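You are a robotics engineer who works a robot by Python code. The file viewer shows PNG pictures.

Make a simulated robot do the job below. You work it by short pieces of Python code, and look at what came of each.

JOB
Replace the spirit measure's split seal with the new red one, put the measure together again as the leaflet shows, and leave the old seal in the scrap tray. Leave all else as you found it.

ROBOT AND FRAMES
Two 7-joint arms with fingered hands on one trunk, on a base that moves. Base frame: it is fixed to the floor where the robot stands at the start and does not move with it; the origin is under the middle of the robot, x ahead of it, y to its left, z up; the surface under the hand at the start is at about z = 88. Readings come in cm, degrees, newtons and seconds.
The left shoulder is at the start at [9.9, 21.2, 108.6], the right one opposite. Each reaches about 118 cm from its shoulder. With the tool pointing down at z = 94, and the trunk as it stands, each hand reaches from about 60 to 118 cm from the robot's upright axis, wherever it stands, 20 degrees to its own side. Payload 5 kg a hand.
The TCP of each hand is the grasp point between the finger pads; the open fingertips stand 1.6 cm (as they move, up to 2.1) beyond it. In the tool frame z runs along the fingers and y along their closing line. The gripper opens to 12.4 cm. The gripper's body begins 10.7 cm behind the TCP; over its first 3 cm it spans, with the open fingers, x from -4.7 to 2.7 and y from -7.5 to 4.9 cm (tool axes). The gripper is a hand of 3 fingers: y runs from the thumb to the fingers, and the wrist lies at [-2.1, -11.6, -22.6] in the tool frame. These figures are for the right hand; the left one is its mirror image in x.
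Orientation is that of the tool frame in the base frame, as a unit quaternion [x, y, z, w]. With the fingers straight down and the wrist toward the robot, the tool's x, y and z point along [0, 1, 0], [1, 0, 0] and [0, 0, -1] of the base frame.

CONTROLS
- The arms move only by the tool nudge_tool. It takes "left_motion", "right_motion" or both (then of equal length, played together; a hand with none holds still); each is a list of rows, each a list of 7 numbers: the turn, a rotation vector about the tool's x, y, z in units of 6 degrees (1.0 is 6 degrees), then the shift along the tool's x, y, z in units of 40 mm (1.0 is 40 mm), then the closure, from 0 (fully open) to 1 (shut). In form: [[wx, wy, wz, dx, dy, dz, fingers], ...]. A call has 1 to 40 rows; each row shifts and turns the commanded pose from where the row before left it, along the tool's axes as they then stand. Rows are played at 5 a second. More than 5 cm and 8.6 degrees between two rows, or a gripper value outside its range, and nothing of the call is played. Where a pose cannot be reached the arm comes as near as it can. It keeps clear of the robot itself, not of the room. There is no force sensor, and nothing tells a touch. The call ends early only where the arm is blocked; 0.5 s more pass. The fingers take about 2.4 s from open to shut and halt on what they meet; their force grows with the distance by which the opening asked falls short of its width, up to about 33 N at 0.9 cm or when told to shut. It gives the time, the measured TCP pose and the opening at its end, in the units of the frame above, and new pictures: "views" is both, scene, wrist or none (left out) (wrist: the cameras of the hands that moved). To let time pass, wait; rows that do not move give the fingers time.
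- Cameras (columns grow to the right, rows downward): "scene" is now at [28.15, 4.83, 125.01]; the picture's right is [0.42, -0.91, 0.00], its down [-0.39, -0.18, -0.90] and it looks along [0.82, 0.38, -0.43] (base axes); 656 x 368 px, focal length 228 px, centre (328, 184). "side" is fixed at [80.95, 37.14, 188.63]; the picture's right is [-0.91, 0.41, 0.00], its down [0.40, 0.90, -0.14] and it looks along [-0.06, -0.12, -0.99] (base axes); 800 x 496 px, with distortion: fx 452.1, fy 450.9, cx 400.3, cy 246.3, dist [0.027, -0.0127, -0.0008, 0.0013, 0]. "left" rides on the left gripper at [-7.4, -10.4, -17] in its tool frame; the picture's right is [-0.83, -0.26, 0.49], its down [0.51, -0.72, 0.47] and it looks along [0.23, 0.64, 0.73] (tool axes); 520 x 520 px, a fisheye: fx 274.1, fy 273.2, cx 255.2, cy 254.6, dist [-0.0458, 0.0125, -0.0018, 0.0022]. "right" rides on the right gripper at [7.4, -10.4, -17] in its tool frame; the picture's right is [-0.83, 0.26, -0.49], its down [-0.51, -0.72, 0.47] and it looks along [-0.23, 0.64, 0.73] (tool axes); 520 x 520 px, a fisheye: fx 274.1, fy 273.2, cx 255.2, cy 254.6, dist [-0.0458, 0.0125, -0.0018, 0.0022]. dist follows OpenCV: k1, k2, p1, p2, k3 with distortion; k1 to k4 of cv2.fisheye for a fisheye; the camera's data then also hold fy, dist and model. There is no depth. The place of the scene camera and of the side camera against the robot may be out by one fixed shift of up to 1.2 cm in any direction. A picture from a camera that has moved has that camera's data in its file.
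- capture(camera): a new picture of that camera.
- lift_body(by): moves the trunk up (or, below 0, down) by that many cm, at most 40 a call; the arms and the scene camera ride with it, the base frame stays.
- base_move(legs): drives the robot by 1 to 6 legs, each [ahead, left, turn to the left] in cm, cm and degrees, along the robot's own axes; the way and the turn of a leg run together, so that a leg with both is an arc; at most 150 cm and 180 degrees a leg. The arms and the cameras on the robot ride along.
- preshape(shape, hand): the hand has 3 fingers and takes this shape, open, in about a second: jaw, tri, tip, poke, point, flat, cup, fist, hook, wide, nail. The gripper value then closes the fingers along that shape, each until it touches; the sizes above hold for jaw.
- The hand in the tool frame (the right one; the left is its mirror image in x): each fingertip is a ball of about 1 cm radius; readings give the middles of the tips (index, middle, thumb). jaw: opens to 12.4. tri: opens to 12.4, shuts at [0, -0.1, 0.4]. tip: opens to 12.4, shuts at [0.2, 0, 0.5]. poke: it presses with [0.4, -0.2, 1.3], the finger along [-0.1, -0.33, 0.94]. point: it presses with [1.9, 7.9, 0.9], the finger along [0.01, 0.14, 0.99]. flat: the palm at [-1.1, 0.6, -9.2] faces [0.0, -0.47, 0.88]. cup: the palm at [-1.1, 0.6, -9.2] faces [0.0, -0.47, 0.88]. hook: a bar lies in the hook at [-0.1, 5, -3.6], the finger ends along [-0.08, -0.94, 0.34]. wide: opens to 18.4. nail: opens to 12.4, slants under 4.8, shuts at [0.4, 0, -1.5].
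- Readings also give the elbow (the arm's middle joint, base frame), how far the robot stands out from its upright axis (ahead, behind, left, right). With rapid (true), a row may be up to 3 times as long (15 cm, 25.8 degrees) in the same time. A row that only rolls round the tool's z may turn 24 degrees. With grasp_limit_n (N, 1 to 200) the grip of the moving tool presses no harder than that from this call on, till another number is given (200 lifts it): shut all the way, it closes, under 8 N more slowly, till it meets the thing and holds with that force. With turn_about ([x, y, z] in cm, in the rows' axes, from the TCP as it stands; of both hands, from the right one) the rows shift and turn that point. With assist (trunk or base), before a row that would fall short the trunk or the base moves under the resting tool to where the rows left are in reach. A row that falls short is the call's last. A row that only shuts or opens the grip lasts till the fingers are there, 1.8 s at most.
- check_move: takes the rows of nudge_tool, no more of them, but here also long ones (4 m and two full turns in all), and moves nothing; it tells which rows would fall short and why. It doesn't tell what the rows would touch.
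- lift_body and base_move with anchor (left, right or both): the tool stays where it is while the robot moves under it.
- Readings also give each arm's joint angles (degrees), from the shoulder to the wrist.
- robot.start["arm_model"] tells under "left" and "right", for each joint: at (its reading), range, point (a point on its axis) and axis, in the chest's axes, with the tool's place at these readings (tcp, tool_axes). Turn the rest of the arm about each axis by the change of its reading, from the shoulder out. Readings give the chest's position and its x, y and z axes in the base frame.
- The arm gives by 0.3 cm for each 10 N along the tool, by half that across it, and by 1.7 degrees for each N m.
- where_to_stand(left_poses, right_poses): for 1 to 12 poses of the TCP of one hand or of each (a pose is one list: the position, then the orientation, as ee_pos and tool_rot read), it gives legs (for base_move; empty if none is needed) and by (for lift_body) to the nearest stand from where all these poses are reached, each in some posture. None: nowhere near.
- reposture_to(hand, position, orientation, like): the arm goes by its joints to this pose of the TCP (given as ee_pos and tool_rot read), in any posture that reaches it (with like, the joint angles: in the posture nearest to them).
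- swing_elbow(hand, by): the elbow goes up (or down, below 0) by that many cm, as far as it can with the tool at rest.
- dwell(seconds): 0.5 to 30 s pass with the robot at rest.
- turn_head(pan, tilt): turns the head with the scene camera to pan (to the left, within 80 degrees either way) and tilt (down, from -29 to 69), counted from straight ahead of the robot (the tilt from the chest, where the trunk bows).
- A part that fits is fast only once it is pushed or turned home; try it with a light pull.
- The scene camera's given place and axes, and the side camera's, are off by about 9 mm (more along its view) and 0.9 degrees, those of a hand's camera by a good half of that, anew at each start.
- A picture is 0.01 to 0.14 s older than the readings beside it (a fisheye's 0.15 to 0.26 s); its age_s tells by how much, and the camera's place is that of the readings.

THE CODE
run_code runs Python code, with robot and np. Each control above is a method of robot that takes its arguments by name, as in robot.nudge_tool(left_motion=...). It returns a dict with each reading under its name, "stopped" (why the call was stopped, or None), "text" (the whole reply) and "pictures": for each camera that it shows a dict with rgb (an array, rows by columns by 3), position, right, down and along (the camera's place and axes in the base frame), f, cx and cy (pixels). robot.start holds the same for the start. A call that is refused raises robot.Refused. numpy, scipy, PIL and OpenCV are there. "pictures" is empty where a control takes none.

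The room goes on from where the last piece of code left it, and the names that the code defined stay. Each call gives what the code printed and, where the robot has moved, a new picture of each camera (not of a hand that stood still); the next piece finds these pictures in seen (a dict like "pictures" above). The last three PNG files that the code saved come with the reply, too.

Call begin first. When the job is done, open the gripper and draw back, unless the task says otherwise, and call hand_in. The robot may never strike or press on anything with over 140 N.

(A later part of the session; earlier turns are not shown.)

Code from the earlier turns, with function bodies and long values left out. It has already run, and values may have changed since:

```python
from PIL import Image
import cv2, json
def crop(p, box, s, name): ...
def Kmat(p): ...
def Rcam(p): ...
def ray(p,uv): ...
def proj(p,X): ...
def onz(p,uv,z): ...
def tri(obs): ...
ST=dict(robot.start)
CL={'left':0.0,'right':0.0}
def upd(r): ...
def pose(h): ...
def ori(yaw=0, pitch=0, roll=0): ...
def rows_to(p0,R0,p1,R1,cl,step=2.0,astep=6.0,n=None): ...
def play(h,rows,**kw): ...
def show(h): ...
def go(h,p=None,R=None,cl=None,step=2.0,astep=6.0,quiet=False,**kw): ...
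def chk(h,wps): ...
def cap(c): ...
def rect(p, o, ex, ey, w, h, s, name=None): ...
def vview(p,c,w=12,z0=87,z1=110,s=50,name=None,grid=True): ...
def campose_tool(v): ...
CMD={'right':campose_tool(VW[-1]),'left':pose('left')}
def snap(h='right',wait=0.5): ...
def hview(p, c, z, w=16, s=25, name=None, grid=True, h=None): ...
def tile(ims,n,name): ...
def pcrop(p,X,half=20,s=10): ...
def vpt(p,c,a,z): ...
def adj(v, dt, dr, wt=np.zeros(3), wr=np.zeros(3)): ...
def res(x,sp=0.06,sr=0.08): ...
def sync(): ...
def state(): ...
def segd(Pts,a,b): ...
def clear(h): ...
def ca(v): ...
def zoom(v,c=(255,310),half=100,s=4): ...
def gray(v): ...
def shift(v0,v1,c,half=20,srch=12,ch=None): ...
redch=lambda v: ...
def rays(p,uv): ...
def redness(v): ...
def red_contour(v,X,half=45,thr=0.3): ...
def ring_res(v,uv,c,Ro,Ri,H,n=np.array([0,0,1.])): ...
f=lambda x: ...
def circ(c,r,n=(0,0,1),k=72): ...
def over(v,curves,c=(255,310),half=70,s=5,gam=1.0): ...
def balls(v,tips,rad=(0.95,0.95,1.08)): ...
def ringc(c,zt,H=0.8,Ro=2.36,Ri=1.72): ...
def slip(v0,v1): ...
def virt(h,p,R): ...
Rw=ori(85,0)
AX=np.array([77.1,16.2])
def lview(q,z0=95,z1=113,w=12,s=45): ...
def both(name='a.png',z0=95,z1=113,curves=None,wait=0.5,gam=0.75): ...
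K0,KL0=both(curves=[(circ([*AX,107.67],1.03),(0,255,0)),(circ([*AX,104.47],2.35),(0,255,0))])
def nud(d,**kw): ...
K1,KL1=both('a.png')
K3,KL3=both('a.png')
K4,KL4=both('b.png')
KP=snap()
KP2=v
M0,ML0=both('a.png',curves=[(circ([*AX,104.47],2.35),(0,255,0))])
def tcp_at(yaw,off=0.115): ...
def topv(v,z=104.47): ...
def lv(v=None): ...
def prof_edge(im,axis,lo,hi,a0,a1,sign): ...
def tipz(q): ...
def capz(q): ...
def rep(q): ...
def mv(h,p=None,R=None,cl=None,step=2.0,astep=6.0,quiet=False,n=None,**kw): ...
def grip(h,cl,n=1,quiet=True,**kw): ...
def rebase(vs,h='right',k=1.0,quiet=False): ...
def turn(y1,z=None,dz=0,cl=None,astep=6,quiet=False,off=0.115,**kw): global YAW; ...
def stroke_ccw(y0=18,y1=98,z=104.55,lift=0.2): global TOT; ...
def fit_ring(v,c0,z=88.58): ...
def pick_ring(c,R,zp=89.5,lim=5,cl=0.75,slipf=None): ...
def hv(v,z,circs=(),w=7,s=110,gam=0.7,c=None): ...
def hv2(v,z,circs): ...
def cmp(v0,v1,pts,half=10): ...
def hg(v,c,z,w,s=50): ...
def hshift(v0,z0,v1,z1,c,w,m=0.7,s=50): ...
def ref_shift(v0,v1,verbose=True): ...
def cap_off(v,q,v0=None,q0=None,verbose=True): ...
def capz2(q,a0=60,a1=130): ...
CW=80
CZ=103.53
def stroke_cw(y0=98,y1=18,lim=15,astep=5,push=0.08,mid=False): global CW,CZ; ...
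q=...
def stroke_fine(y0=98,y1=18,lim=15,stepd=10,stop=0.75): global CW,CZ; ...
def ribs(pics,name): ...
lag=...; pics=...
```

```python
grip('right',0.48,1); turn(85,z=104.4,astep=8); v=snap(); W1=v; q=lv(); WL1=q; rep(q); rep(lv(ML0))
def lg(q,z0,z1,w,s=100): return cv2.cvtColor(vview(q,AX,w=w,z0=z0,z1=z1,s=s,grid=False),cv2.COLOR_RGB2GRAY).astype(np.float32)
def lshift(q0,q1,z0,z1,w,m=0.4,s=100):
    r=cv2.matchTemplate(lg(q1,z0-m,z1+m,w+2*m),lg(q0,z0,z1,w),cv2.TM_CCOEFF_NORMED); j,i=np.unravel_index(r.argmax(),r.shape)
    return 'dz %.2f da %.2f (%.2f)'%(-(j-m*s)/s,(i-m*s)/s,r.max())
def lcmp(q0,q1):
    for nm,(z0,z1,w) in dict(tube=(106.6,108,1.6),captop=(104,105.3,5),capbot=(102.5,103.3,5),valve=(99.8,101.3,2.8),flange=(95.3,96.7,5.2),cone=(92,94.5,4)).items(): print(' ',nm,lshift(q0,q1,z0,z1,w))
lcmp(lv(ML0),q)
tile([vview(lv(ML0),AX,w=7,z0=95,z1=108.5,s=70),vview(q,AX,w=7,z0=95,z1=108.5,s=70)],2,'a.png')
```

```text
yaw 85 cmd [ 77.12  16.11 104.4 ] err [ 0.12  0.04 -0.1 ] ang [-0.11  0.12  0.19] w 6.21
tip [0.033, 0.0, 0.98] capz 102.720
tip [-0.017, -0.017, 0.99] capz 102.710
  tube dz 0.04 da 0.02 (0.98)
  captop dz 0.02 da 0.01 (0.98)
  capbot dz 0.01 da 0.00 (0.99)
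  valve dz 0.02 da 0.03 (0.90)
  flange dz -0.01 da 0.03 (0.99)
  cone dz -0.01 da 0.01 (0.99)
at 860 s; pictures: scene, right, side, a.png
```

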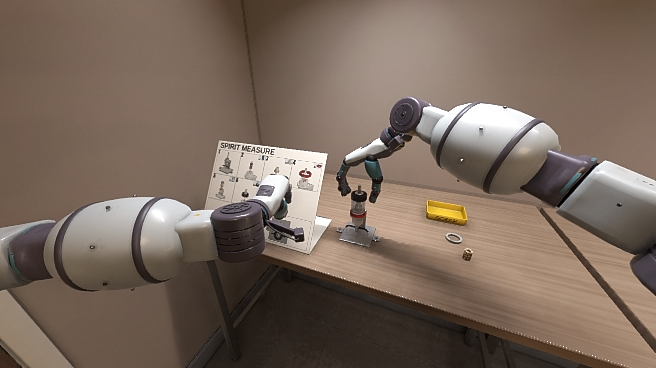

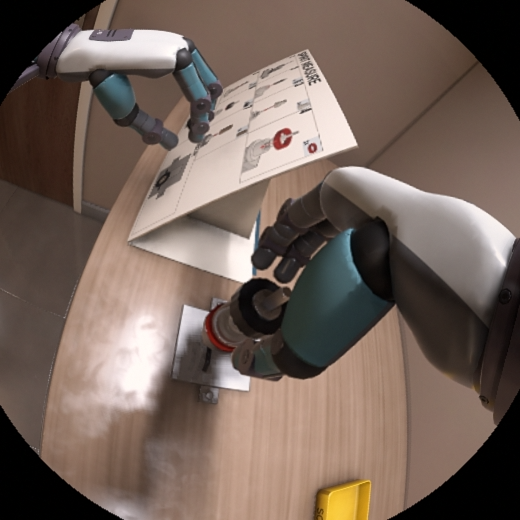

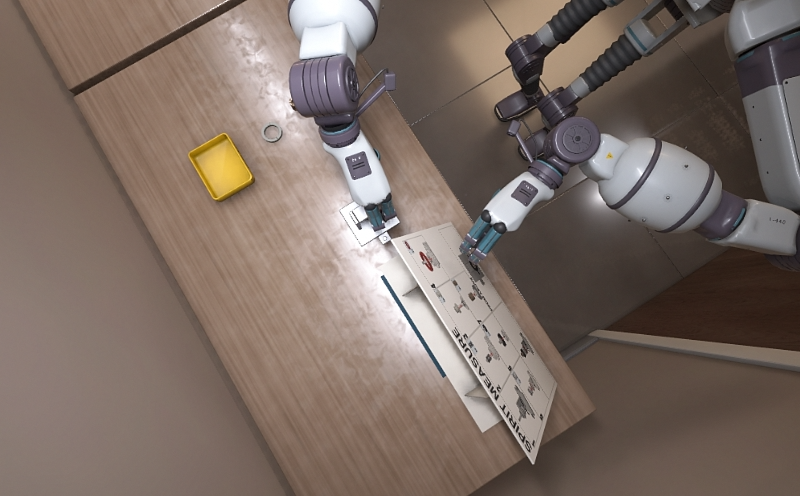

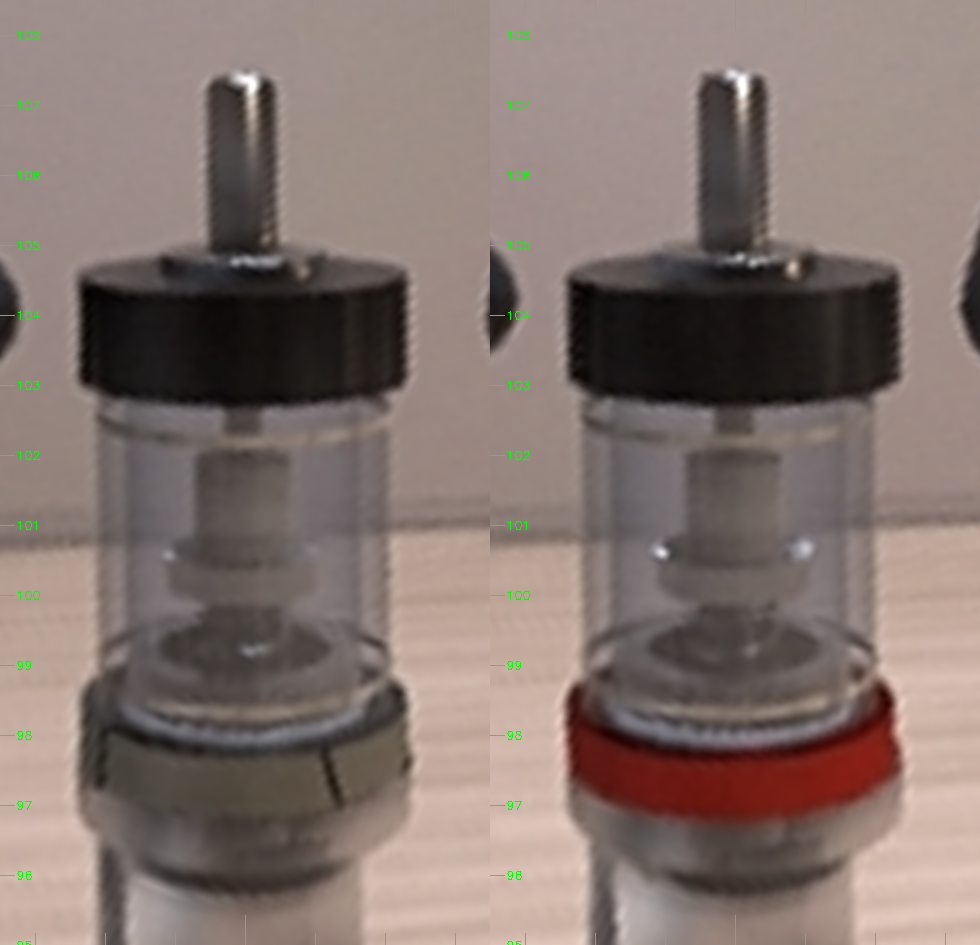

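```python
print(state())
```

```text
robot x, y, heading [-2.7, -12.98, 5.7]
stands out [88.0, 27.9, 75.6, 34.3]
chest position [4.24, -12.07, 118.82]
trunk travel left (down, up) [-37.2, 19.1]
left_ee_pos [63.59, 32.95, 102.3]
left_elbow [11.5, 56.0, 110.97]
left_joint angles [85.4, 77.4, -60.9, 136.3, 1.7, -80.1, 87.0]
right_ee_pos [77.25, 16.16, 104.26]
right_elbow [55.67, -33.05, 118.86]
right_joint angles [121.7, 9.4, -78.4, 68.0, 99.7, -66.5, -23.0]
None
at 860 s; pictures: none, as the robot has not moved
```

```python
q0=lv(); rep(q0)
pics,lag=stroke_fine(y0=98,y1=58,lim=20,stepd=10,stop=1.6)
q1=lv(); rep(q1); lcmp(q0,q1); print('vs orig'); lcmp(lv(ML0),q1)
v,q=both('a.png',88,110)
```

```text
tip [0.033, 0.0, 0.98] capz 102.721
CW 1470 capz 102.747 0.083
  yaw 88 lag 0.29 tips x [ 1.25 -1.28 -0.4 ] idx [-1.05  0.89] th [4.   1.91] w 3.61
  yaw 78 lag 0.88 tips x [ 1.25 -1.28 -0.3 ] idx [-1.32  0.59] th [4.   1.79] w 3.6
  yaw 68 lag 1.35 tips x [ 1.25 -1.28 -0.3 ] idx [-0.82  1.37] th [3.21 1.44] w 3.58
  yaw 58 lag 1.36 tips x [ 1.25 -1.28 -0.1 ] idx [-2.23  2.83] th [ 2.14 -0.36] w 3.54
tip [0.017, 0.083, 0.97] capz 102.678
  tube dz -0.00 da 0.07 (0.97)
  captop dz -0.04 da 0.04 (0.66)
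  capbot dz -0.04 da 0.05 (0.95)
  valve dz -0.02 da 0.08 (0.76)
  flange dz -0.01 da 0.02 (0.99)
  cone dz 0.03 da 0.01 (0.99)
vs orig
  tube dz 0.02 da 0.09 (0.97)
  captop dz -0.02 da 0.04 (0.67)
  capbot dz -0.03 da 0.04 (0.94)
  valve dz -0.03 da 0.10 (0.77)
  flange dz -0.02 da 0.04 (0.99)
  cone dz 0.01 da 0.00 (0.98)
tcp [ 77.    16.22 104.31] [ 77.09  16.14 104.27] w 3.55 [[1.25, 2.51, 0.51], [-1.28, 2.88, 0.56], [-0.1, -3.0, 0.33]] drift [ 1.11 -0.56  0.95]
at 869 s; pictures: scene, right, side, a.png
```

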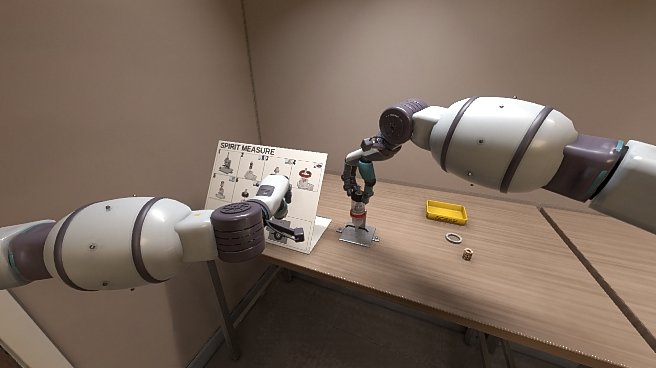

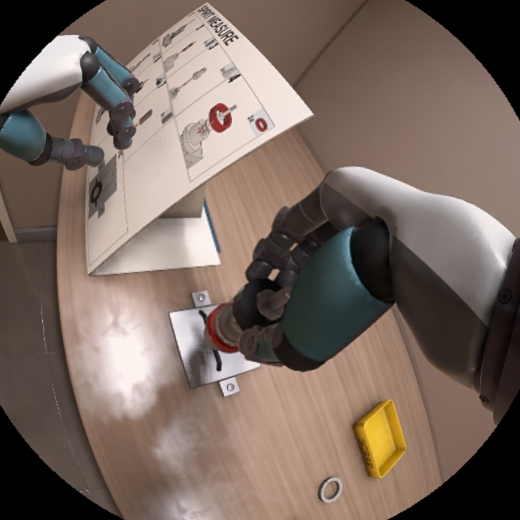

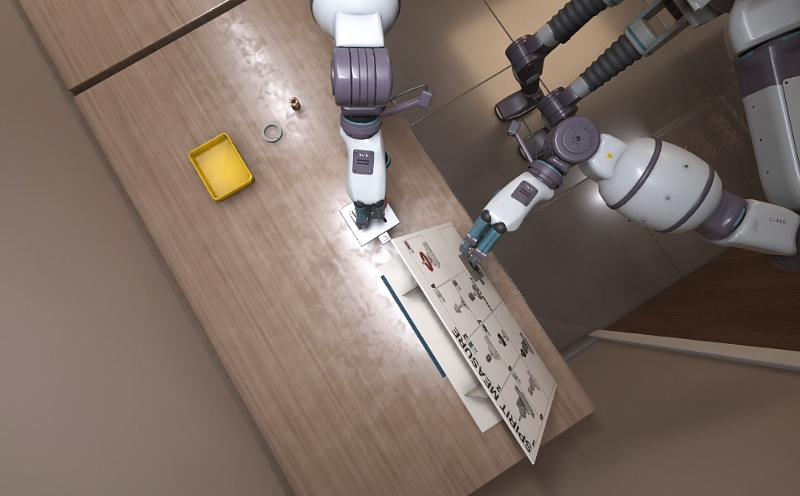

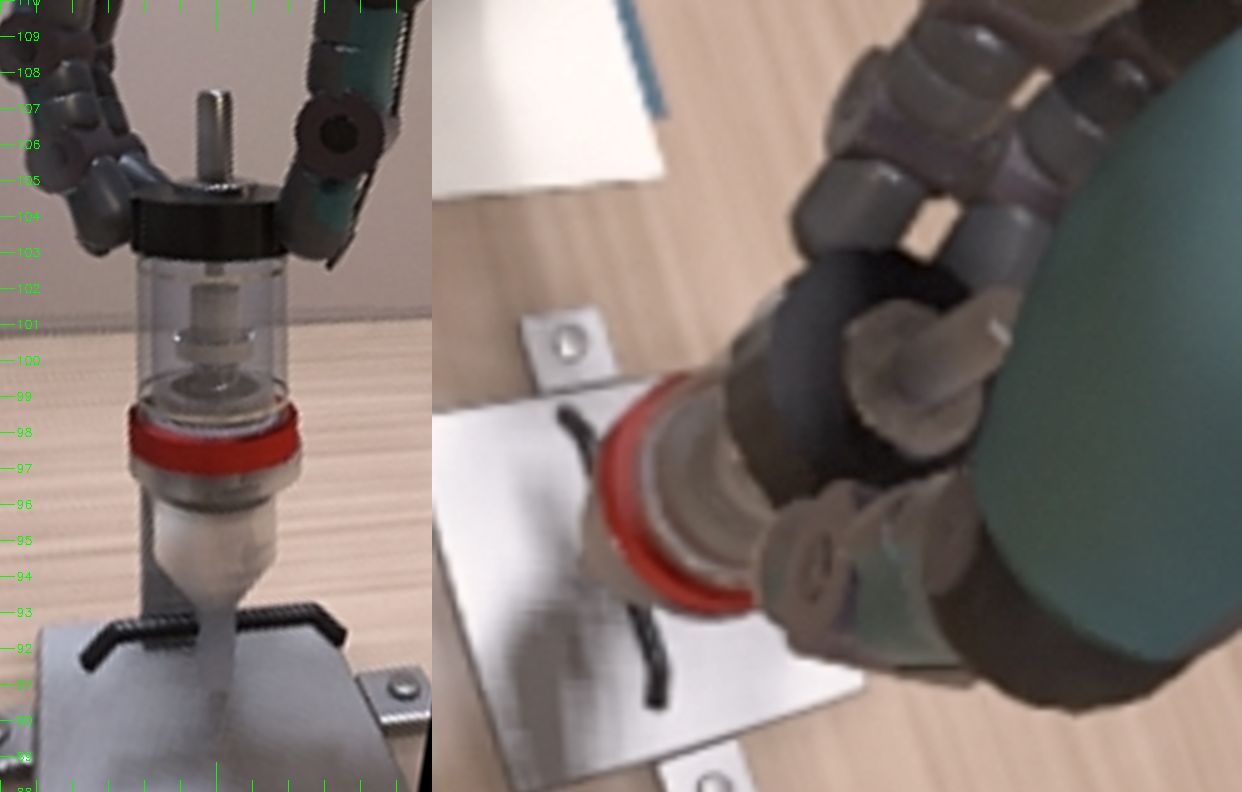

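```python
tile([zoom(p,(262,305),45,6) if False else np.array(Image.fromarray(p['rgb'][260:350,220:310]).resize((450,450),Image.BICUBIC)) for p in pics],'b.png') if False else None
ims=[np.array(Image.fromarray((255*(p['rgb'][260:350,220:310]/255.)**0.5).astype(np.uint8)).resize((450,450),Image.BICUBIC)) for p in pics]
Image.fromarray(np.vstack([np.hstack(ims[:3]),np.hstack(ims[3:]+[ims[0]*0])])).save('b.png')
```

```text
at 869 s; pictures: b.png
```

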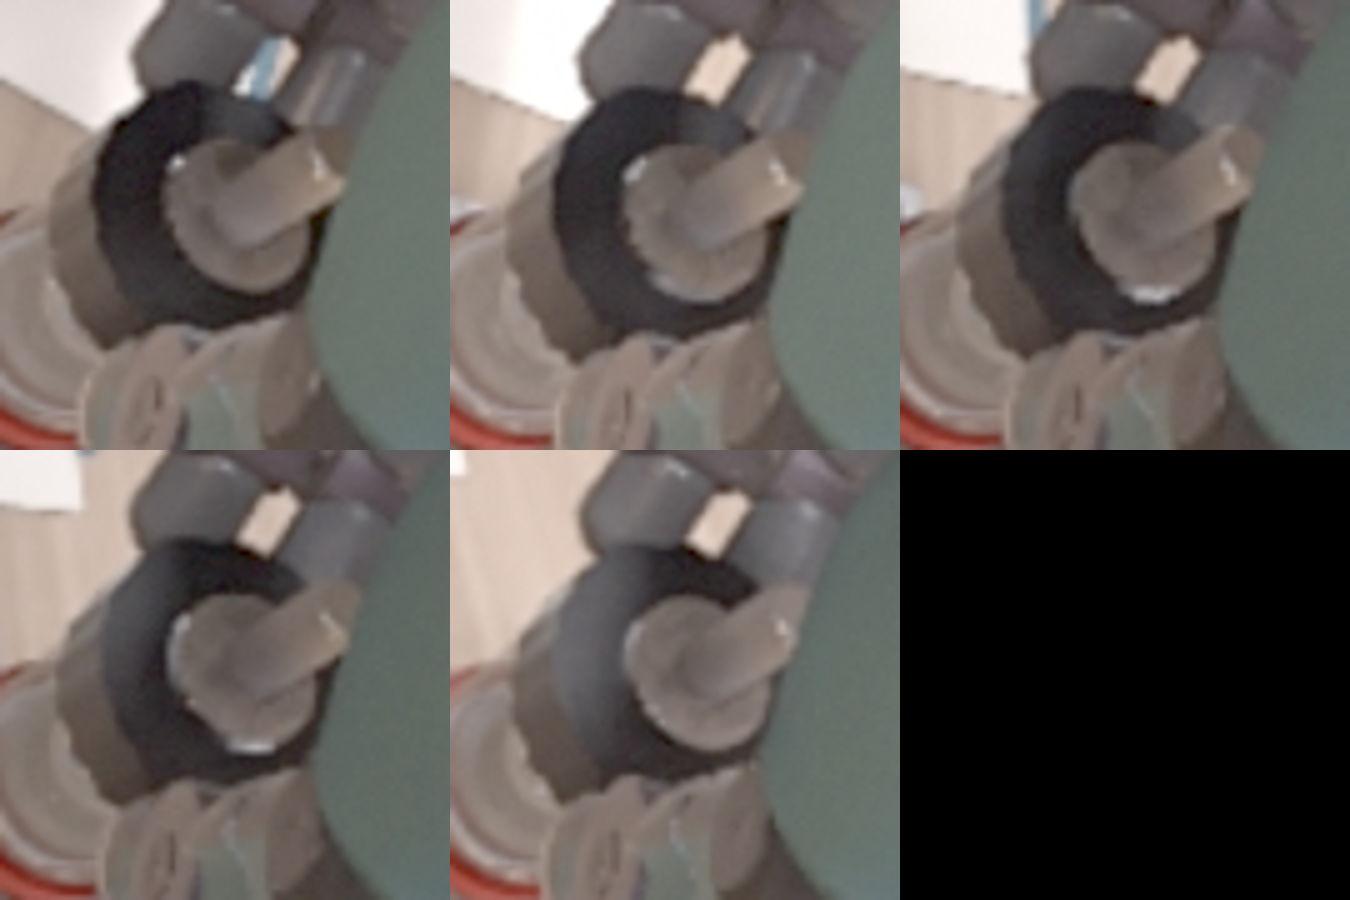

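```python
grip('right',0.52,2); grip('right',0.48,1)
turn(85,z=104.4,astep=6)
vv,qq=both('a.png',88,110); rep(qq); lcmp(lv(ML0),qq)
nud((0,0,7.5),step=1.5)
for k in ['KP','KP2','K0','K1','K2','K3','K4']:
    v=globals()[k]; print(k,campose_tool(v)[0],v['tp'],v['cp'],(v['tR']*Rw.inv()).as_rotvec(degrees=True))
tile([zoom(globals()[k],c=(255,300),half=70,s=3) for k in ['KP','KP2','K0','K1','K2','K3','K4']],4,'b.png')
```

```text
yaw 85 cmd [ 77.12  16.11 104.4 ] err [ 0.   -0.12  0.07] ang [-0.23  0.01 -0.04] w 6.31
tcp [ 77.11  16.06 104.52] [ 77.16  15.95 104.46] w 6.31 [[1.15, 4.14, 0.46], [-1.21, 4.12, 0.38], [-0.07, -4.32, 0.35]] drift [ 0.69 -0.48  0.91]
tip [0.05, 0.0, 0.98] capz 102.717
  tube dz 0.04 da 0.02 (0.98)
  captop dz 0.02 da 0.01 (0.98)
  capbot dz 0.01 da 0.01 (0.98)
  valve dz 0.03 da 0.01 (0.91)
  flange dz -0.00 da 0.03 (0.99)
  cone dz -0.01 da 0.02 (0.99)
r cmd [ 77.12  16.11 111.9 ] err [ 0.03 -0.09  0.07] ang [-0.23  0.01 -0.04] w 6.31 t 875.0
KP [ 84.86 -15.03  89.75] [ 84.85 -14.96  89.64] [ 85.   -15.    90.05] [ 0.35  0.1  -0.04]
KP2 [ 84.96 -14.9   95.88] [ 84.96 -15.14  95.82] [ 85.   -15.    96.05] [ 0.35  0.1  -0.04]
K0 [ 77.09  16.14 106.62] [ 77.09  16.23 106.48] [ 77.08  15.99 106.85] [ 0.24  0.22 -0.16]
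K1 [ 77.21  16.09 106.78] [ 77.23  16.17 106.73] [ 77.08  15.84 106.95] [ 0.24  0.22 -0.16]
K2 [ 77.22  16.12 107.38] [ 77.24  16.01 107.32] [ 77.08  15.84 107.55] [ 0.24  0.22 -0.16]
K3 [ 77.27  16.06 108.93] [ 77.2   15.89 108.96] [ 77.08  15.84 109.15] [ 0.24  0.22 -0.16]
K4 [ 77.09  15.92 110.  ] [ 77.03  15.83 110.08] [ 77.08  15.84 110.15] [ 0.24  0.22 -0.16]
at 875 s; pictures: scene, right, side, a.png, b.png
```

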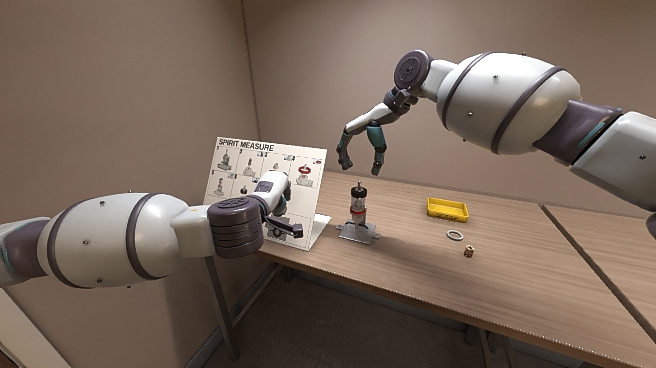

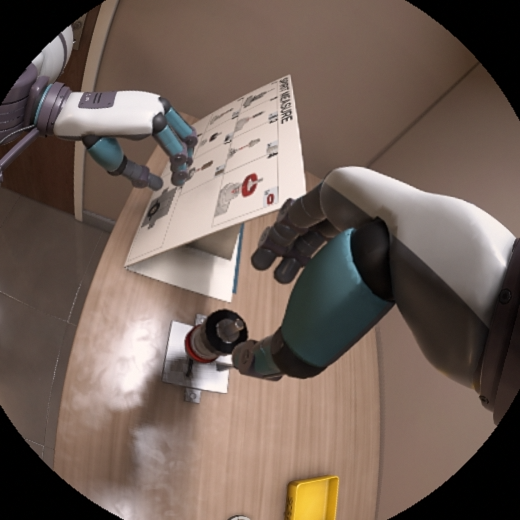

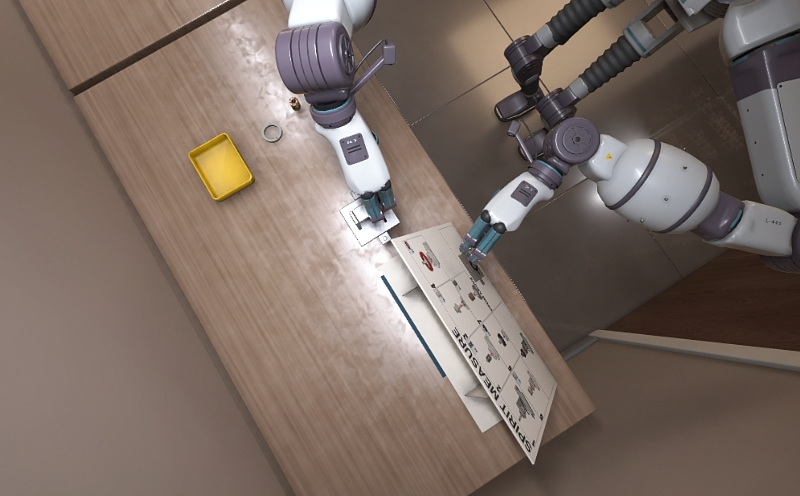

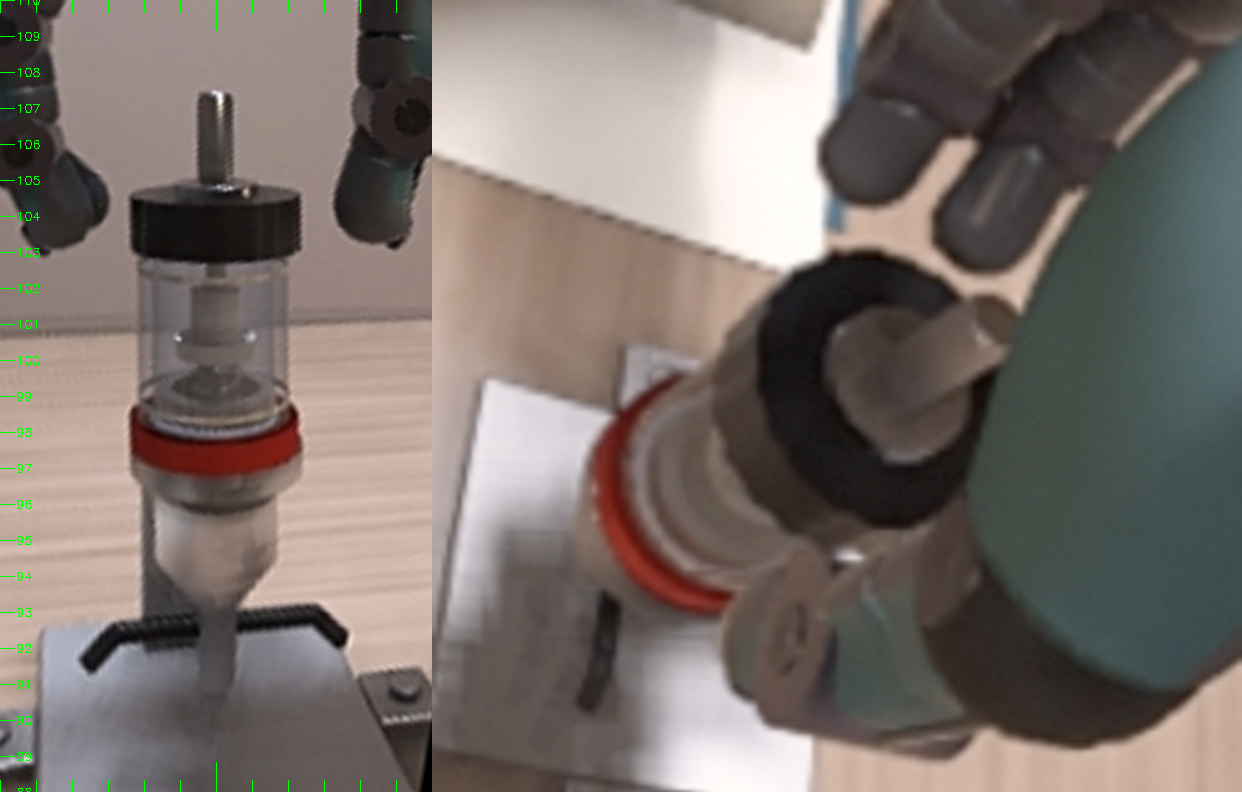

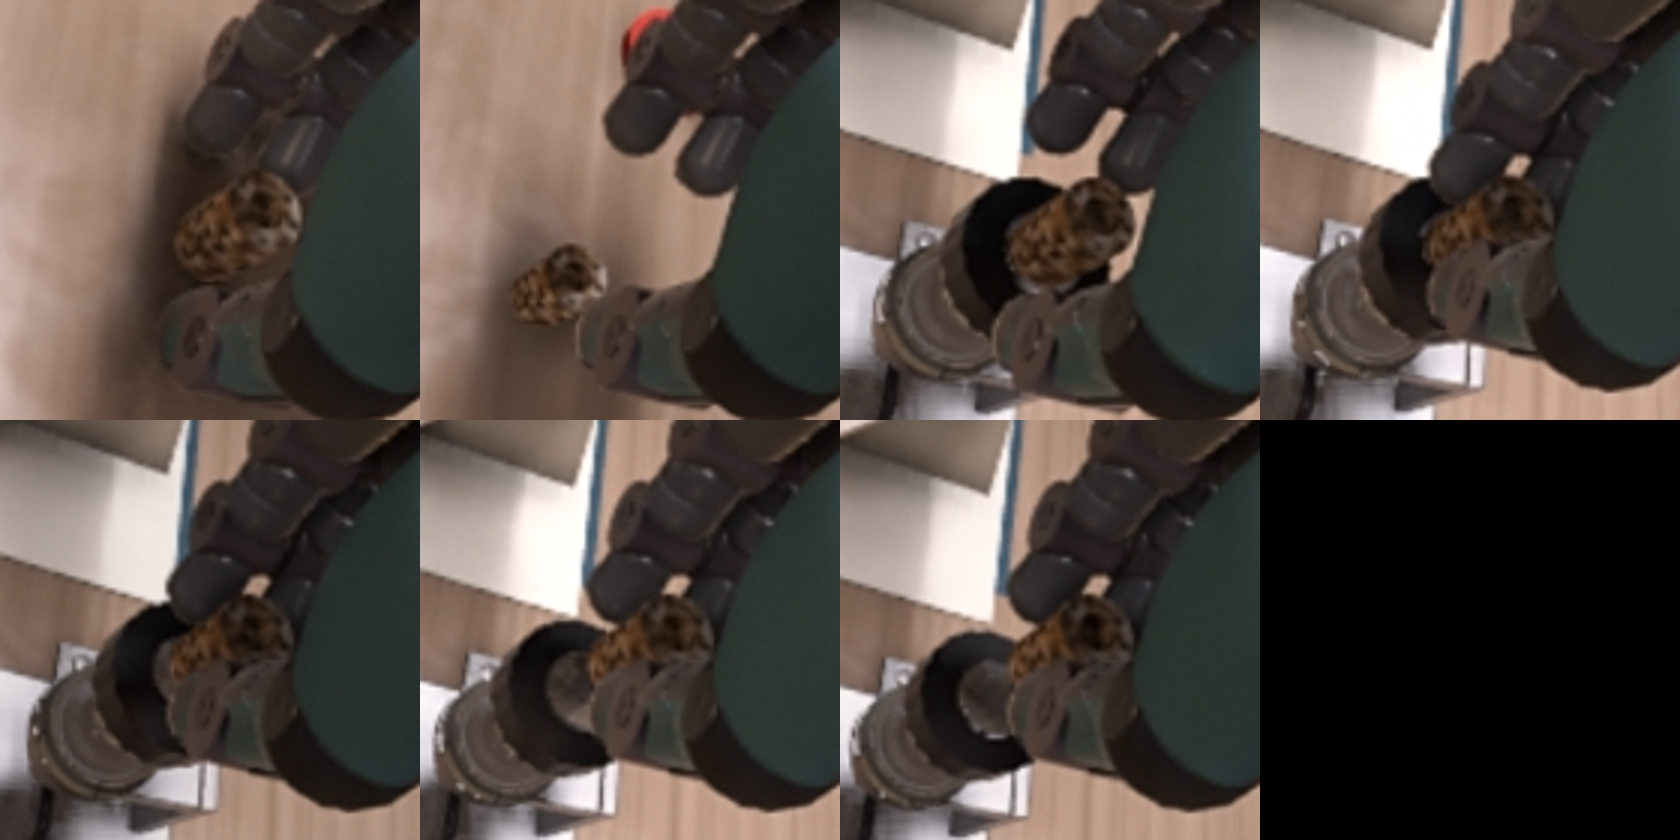

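```python
mv('right',(82,-5,112),Rw,cl=0.6,step=2.5,quiet=True)
mv('right',(84.96,-15.0,102),Rw,cl=0.68,step=2.0,quiet=True)
mv('right',(84.96,-15.0,95.85),Rw,cl=0.68,step=1.0)
v=snap(); print(campose_tool(v)[0],v['tp']); rebase([v],k=0.7)
print(shift(KP2,v,(232,323),(14,12),10))
tile([zoom(KP2,c=(255,300),half=70,s=5),zoom(v,c=(255,300),half=70,s=5)],2,'b.png')
```

```text
r cmd [ 84.96 -15.    95.85] err [-0.08 -0.06  0.08] ang [-0.23  0.01 -0.04] w 4.15 t 881.2
[ 84.93 -14.94  96.06] [ 84.86 -15.05  95.97]
rebase [-0.05  0.    0.12] [-0.2  -0.04  0.04]
[-1.09  1.73  0.96]
at 882 s; pictures: scene, right, side, b.png
```

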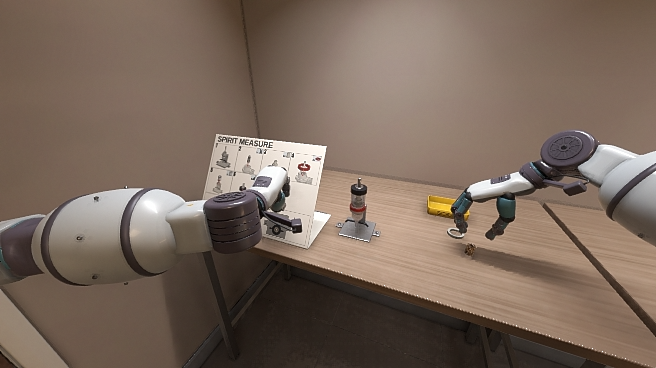

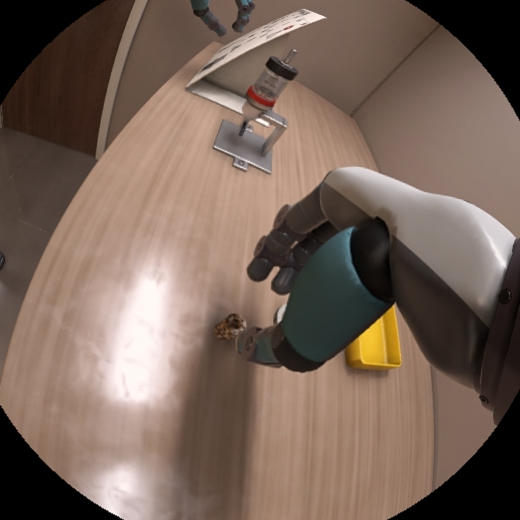

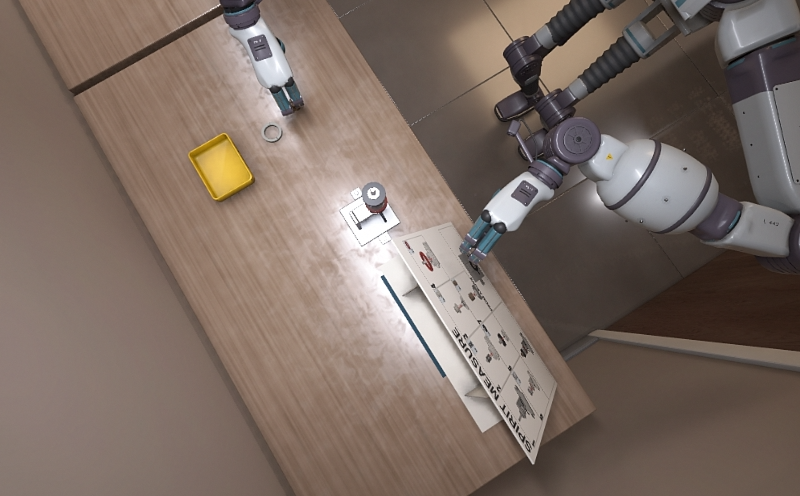

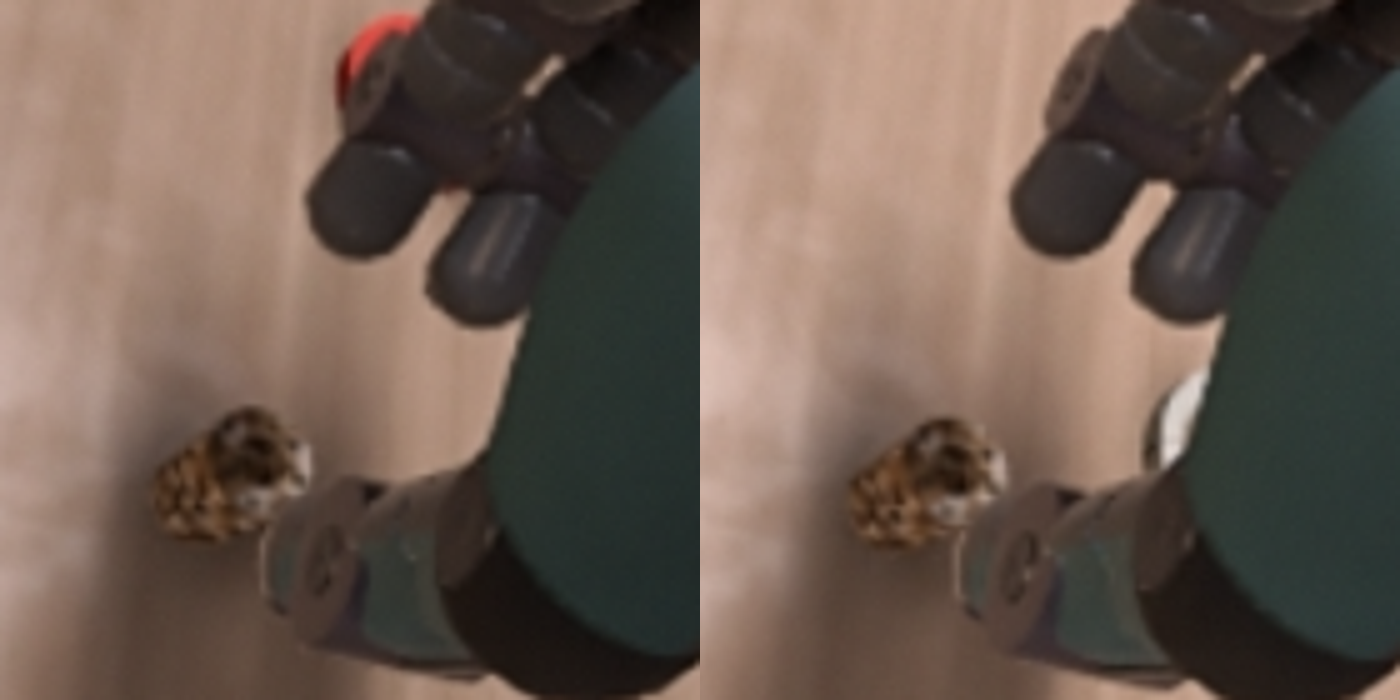

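```python
mv('right',(84.92,-15.0,91.5),Rw,step=0.8,quiet=True)
mv('right',(84.92,-15.0,90.05),Rw,step=0.4)
v=snap(); print(campose_tool(v)[0],v['tp'])
print('vs KP',shift(KP,v,(262,305),(16,12),10))
print('vs K0',shift(K0,v,(262,305),(16,12),10))
tile([zoom(x,c=(255,300),half=50,s=5) for x in (K0,KP,v)],3,'b.png')
```

```text
r cmd [ 84.92 -15.    90.05] err [-0.14  0.03  0.13] ang [-0.23  0.01 -0.04] w 4.15 t 884.4
[ 84.99 -15.01  90.18] [ 84.77 -14.96  90.2 ]
vs KP [-3.61  2.79  0.91]
vs K0 [-2.34  0.61  0.61]
at 885 s; pictures: scene, right, side, b.png
```

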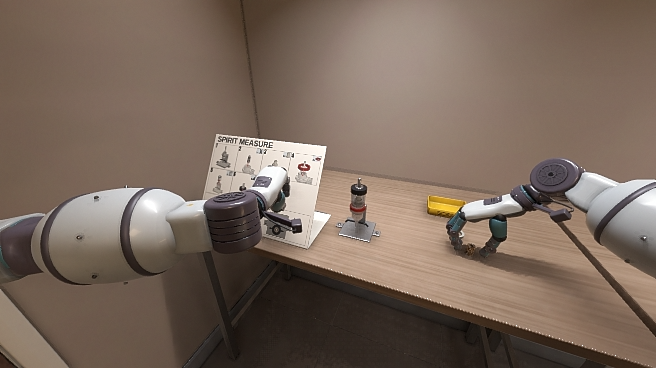

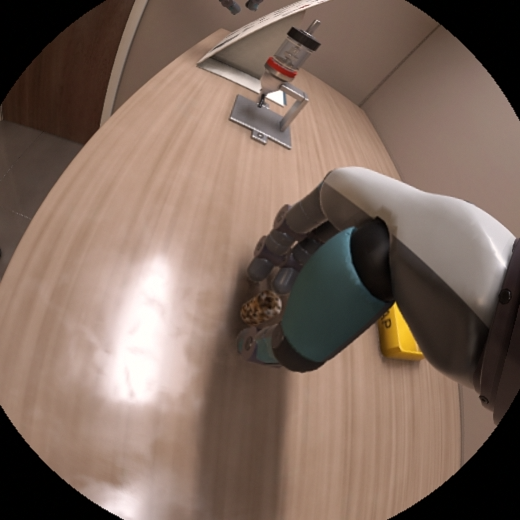

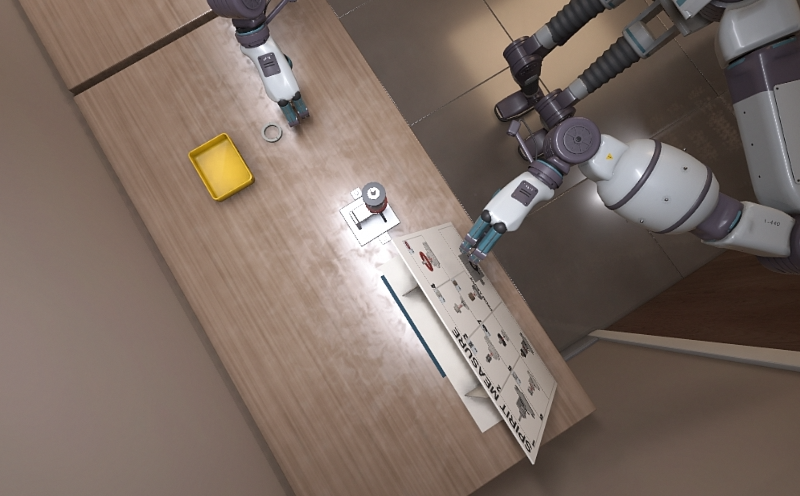

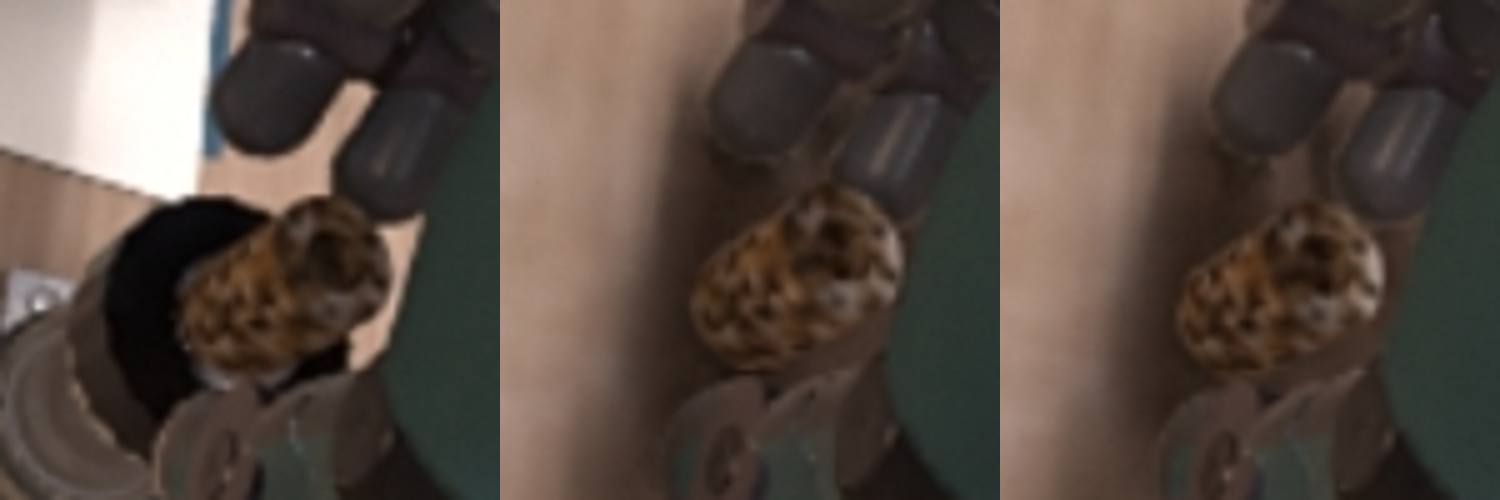

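```python
nud((0,0,-0.28),step=0.15)
v=snap(); print(campose_tool(v)[0],v['tp'],'vs KP',shift(KP,v,(262,305),(16,12),10))
grip('right',0.76,2,grasp_limit_n=5,quiet=False); grip('right',0.82,2,quiet=False); grip('right',1.0,2,quiet=False)
v1=snap(); grip('right',1.0,2,grasp_limit_n=12,quiet=False); v2=snap()
nud((0,0,1.5),step=0.3); v3=snap()
for x in (v1,v2,v3): print('vs K4',shift(K4,x,(268,298),(12,8),10))
tile([zoom(x,c=(255,300),half=40,s=6) for x in (K4,v,v1,v2,v3,K1)],3,'b.png')
```

```text
r cmd [ 84.92 -15.    89.77] err [-0.06  0.03  0.23] ang [-0.23  0.01 -0.04] w 4.15 t 885.6
[ 84.91 -15.    89.96] [ 84.85 -14.97  90.  ] vs KP [-2.14  0.54  0.94]
cl 0.76 w 3.08 [[1.22, 2.28, 0.38], [-1.21, 2.37, 0.42], [-0.03, -2.08, 0.38]]
cl 0.82 w 2.31 [[1.19, 2.05, 0.5], [-1.2, 2.06, 0.53], [-0.03, -2.08, 0.38]]
cl 1.0 w 1.09 [[1.15, 1.55, 0.55], [-1.23, 1.46, 0.48], [-0.01, -1.68, 0.42]]
cl 1.0 w 1.09 [[1.15, 1.33, 0.57], [-1.32, 1.37, 0.5], [0.07, -1.71, 0.26]]
r cmd [ 84.92 -15.    91.27] err [-0.02 -0.11 -0.02] ang [-0.23  0.01 -0.04] w 1.07 t 892.8
vs K4 [ 1.01 -0.23  0.81]
vs K4 [ 1.32 -1.25  0.79]
vs K4 [ 1.3  -1.32  0.81]
at 893 s; pictures: scene, right, side, b.png
```

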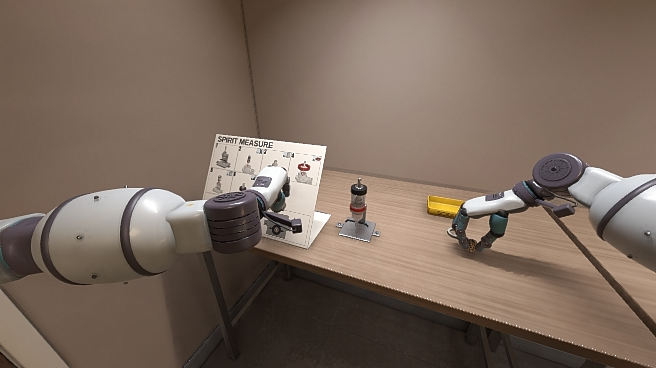

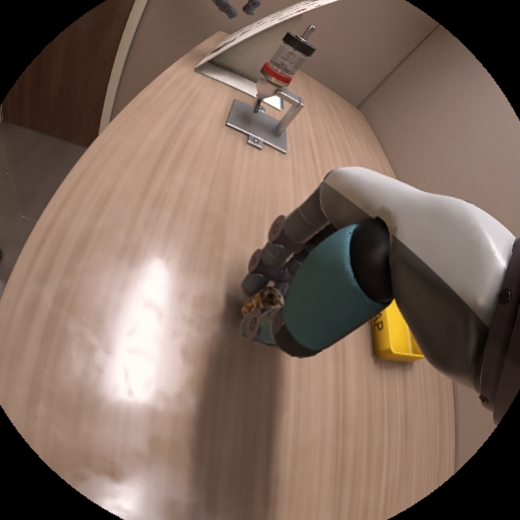

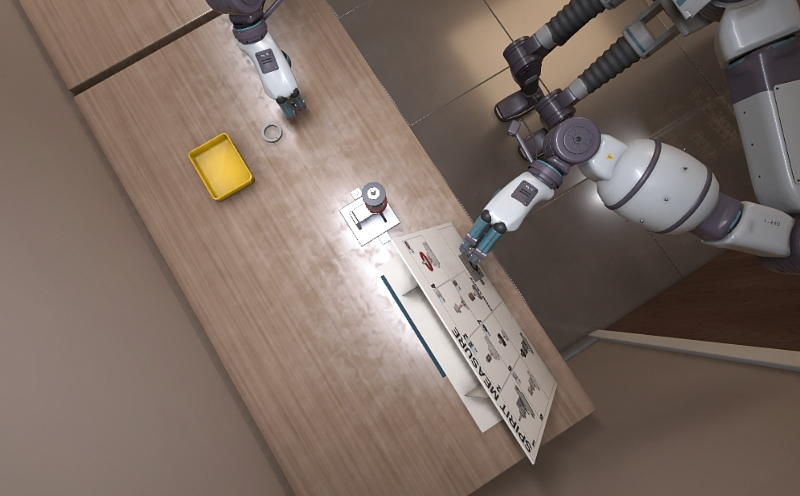

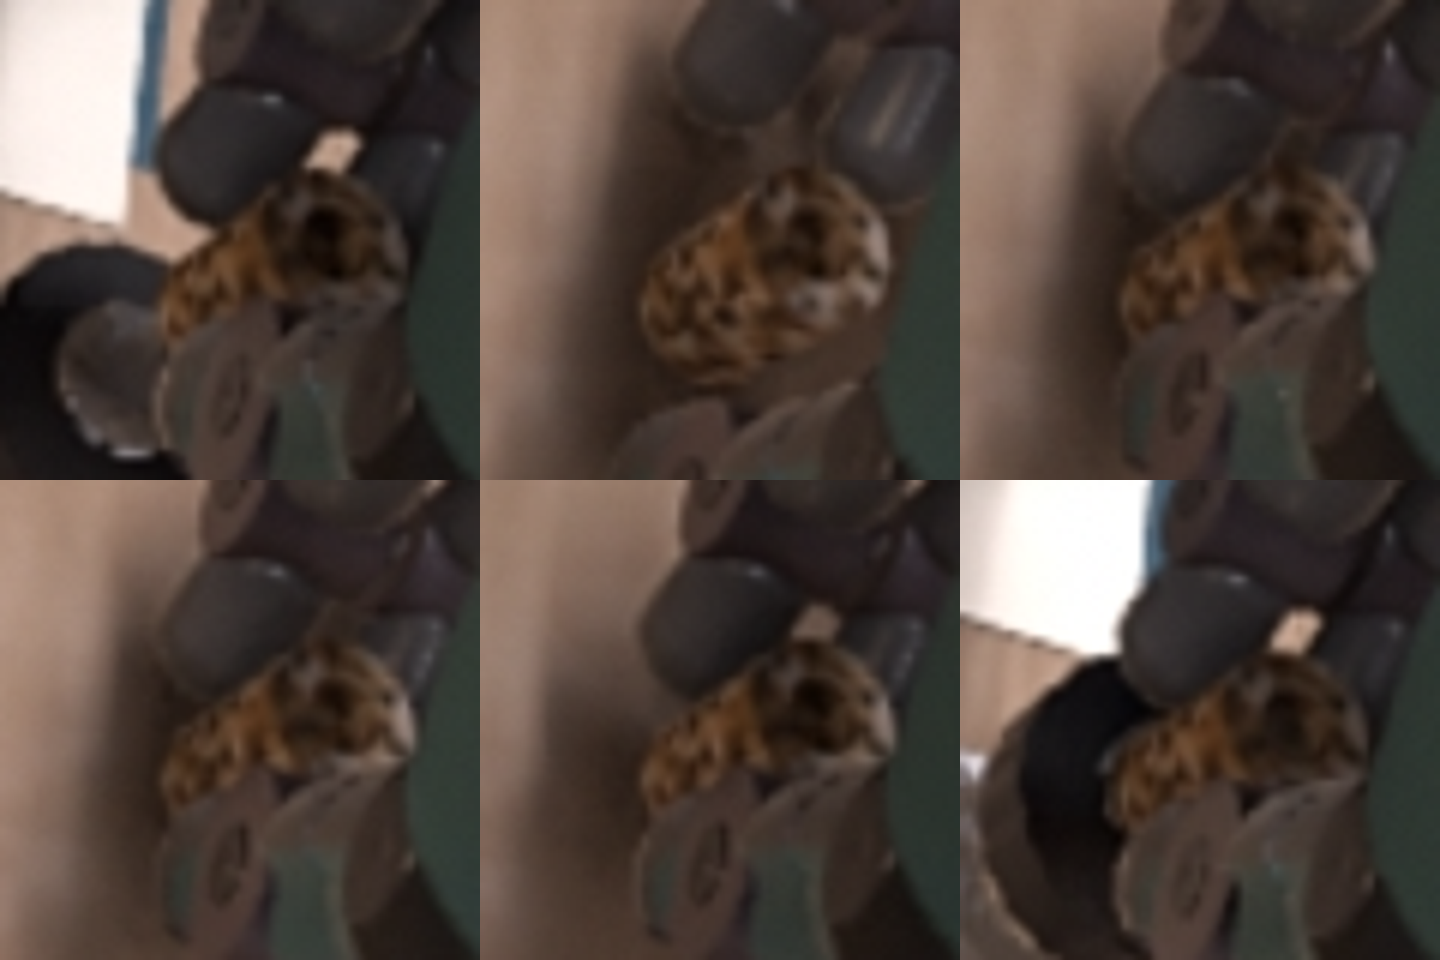

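```python
mv('right',(84.92,-15.0,112),Rw,step=2.0,quiet=True)
mv('right',(77.12,15.95,112),Rw,step=2.0,quiet=True)
va=snap(); rebase([va],k=0.7)
mv('right',(77.12,15.95,110.0),Rw,step=0.5)
v,q=both('a.png',100,113)
print('in hand vs K4',shift(K4,v,(268,298),(12,8),10)); print('hand shift vs K4',ref_shift(K4,v))
Image.fromarray(np.hstack([lview(x,102,112,w=6,s=80) for x in (lv(KL3),lv(KL4),q)])).save('b.png')
tile([zoom(x,c=(245,310),half=45,s=6) for x in (K4,v)],2,'c.png')
```

```text
rebase [ 0.19 -0.19  0.05] [ 0.19 -0.15  0.03]
r cmd [ 77.12  15.95 110.  ] err [ 0.02 -0.16 -0.08] ang [ 0.01  0.34 -0.04] w 1.07 t 901.8
tcp [ 77.21  15.91 110.  ] [ 77.13  15.78 109.92] w 1.07 [[1.2, 1.29, 0.54], [-1.19, 1.37, 0.55], [0.09, -1.71, 0.27]] drift [ 0.8  -0.41  0.92]
in hand vs K4 [ 1.98 -1.18  0.91]
[[ 0.04 -0.    0.99]
 [ 0.08 -0.1   0.94]
 [ 0.08 -0.02  0.99]
 [ 0.06 -0.    0.94]]
hand shift vs K4 [ 0.07 -0.01]
at 902 s; pictures: scene, right, side, a.png, b.png, c.png
```

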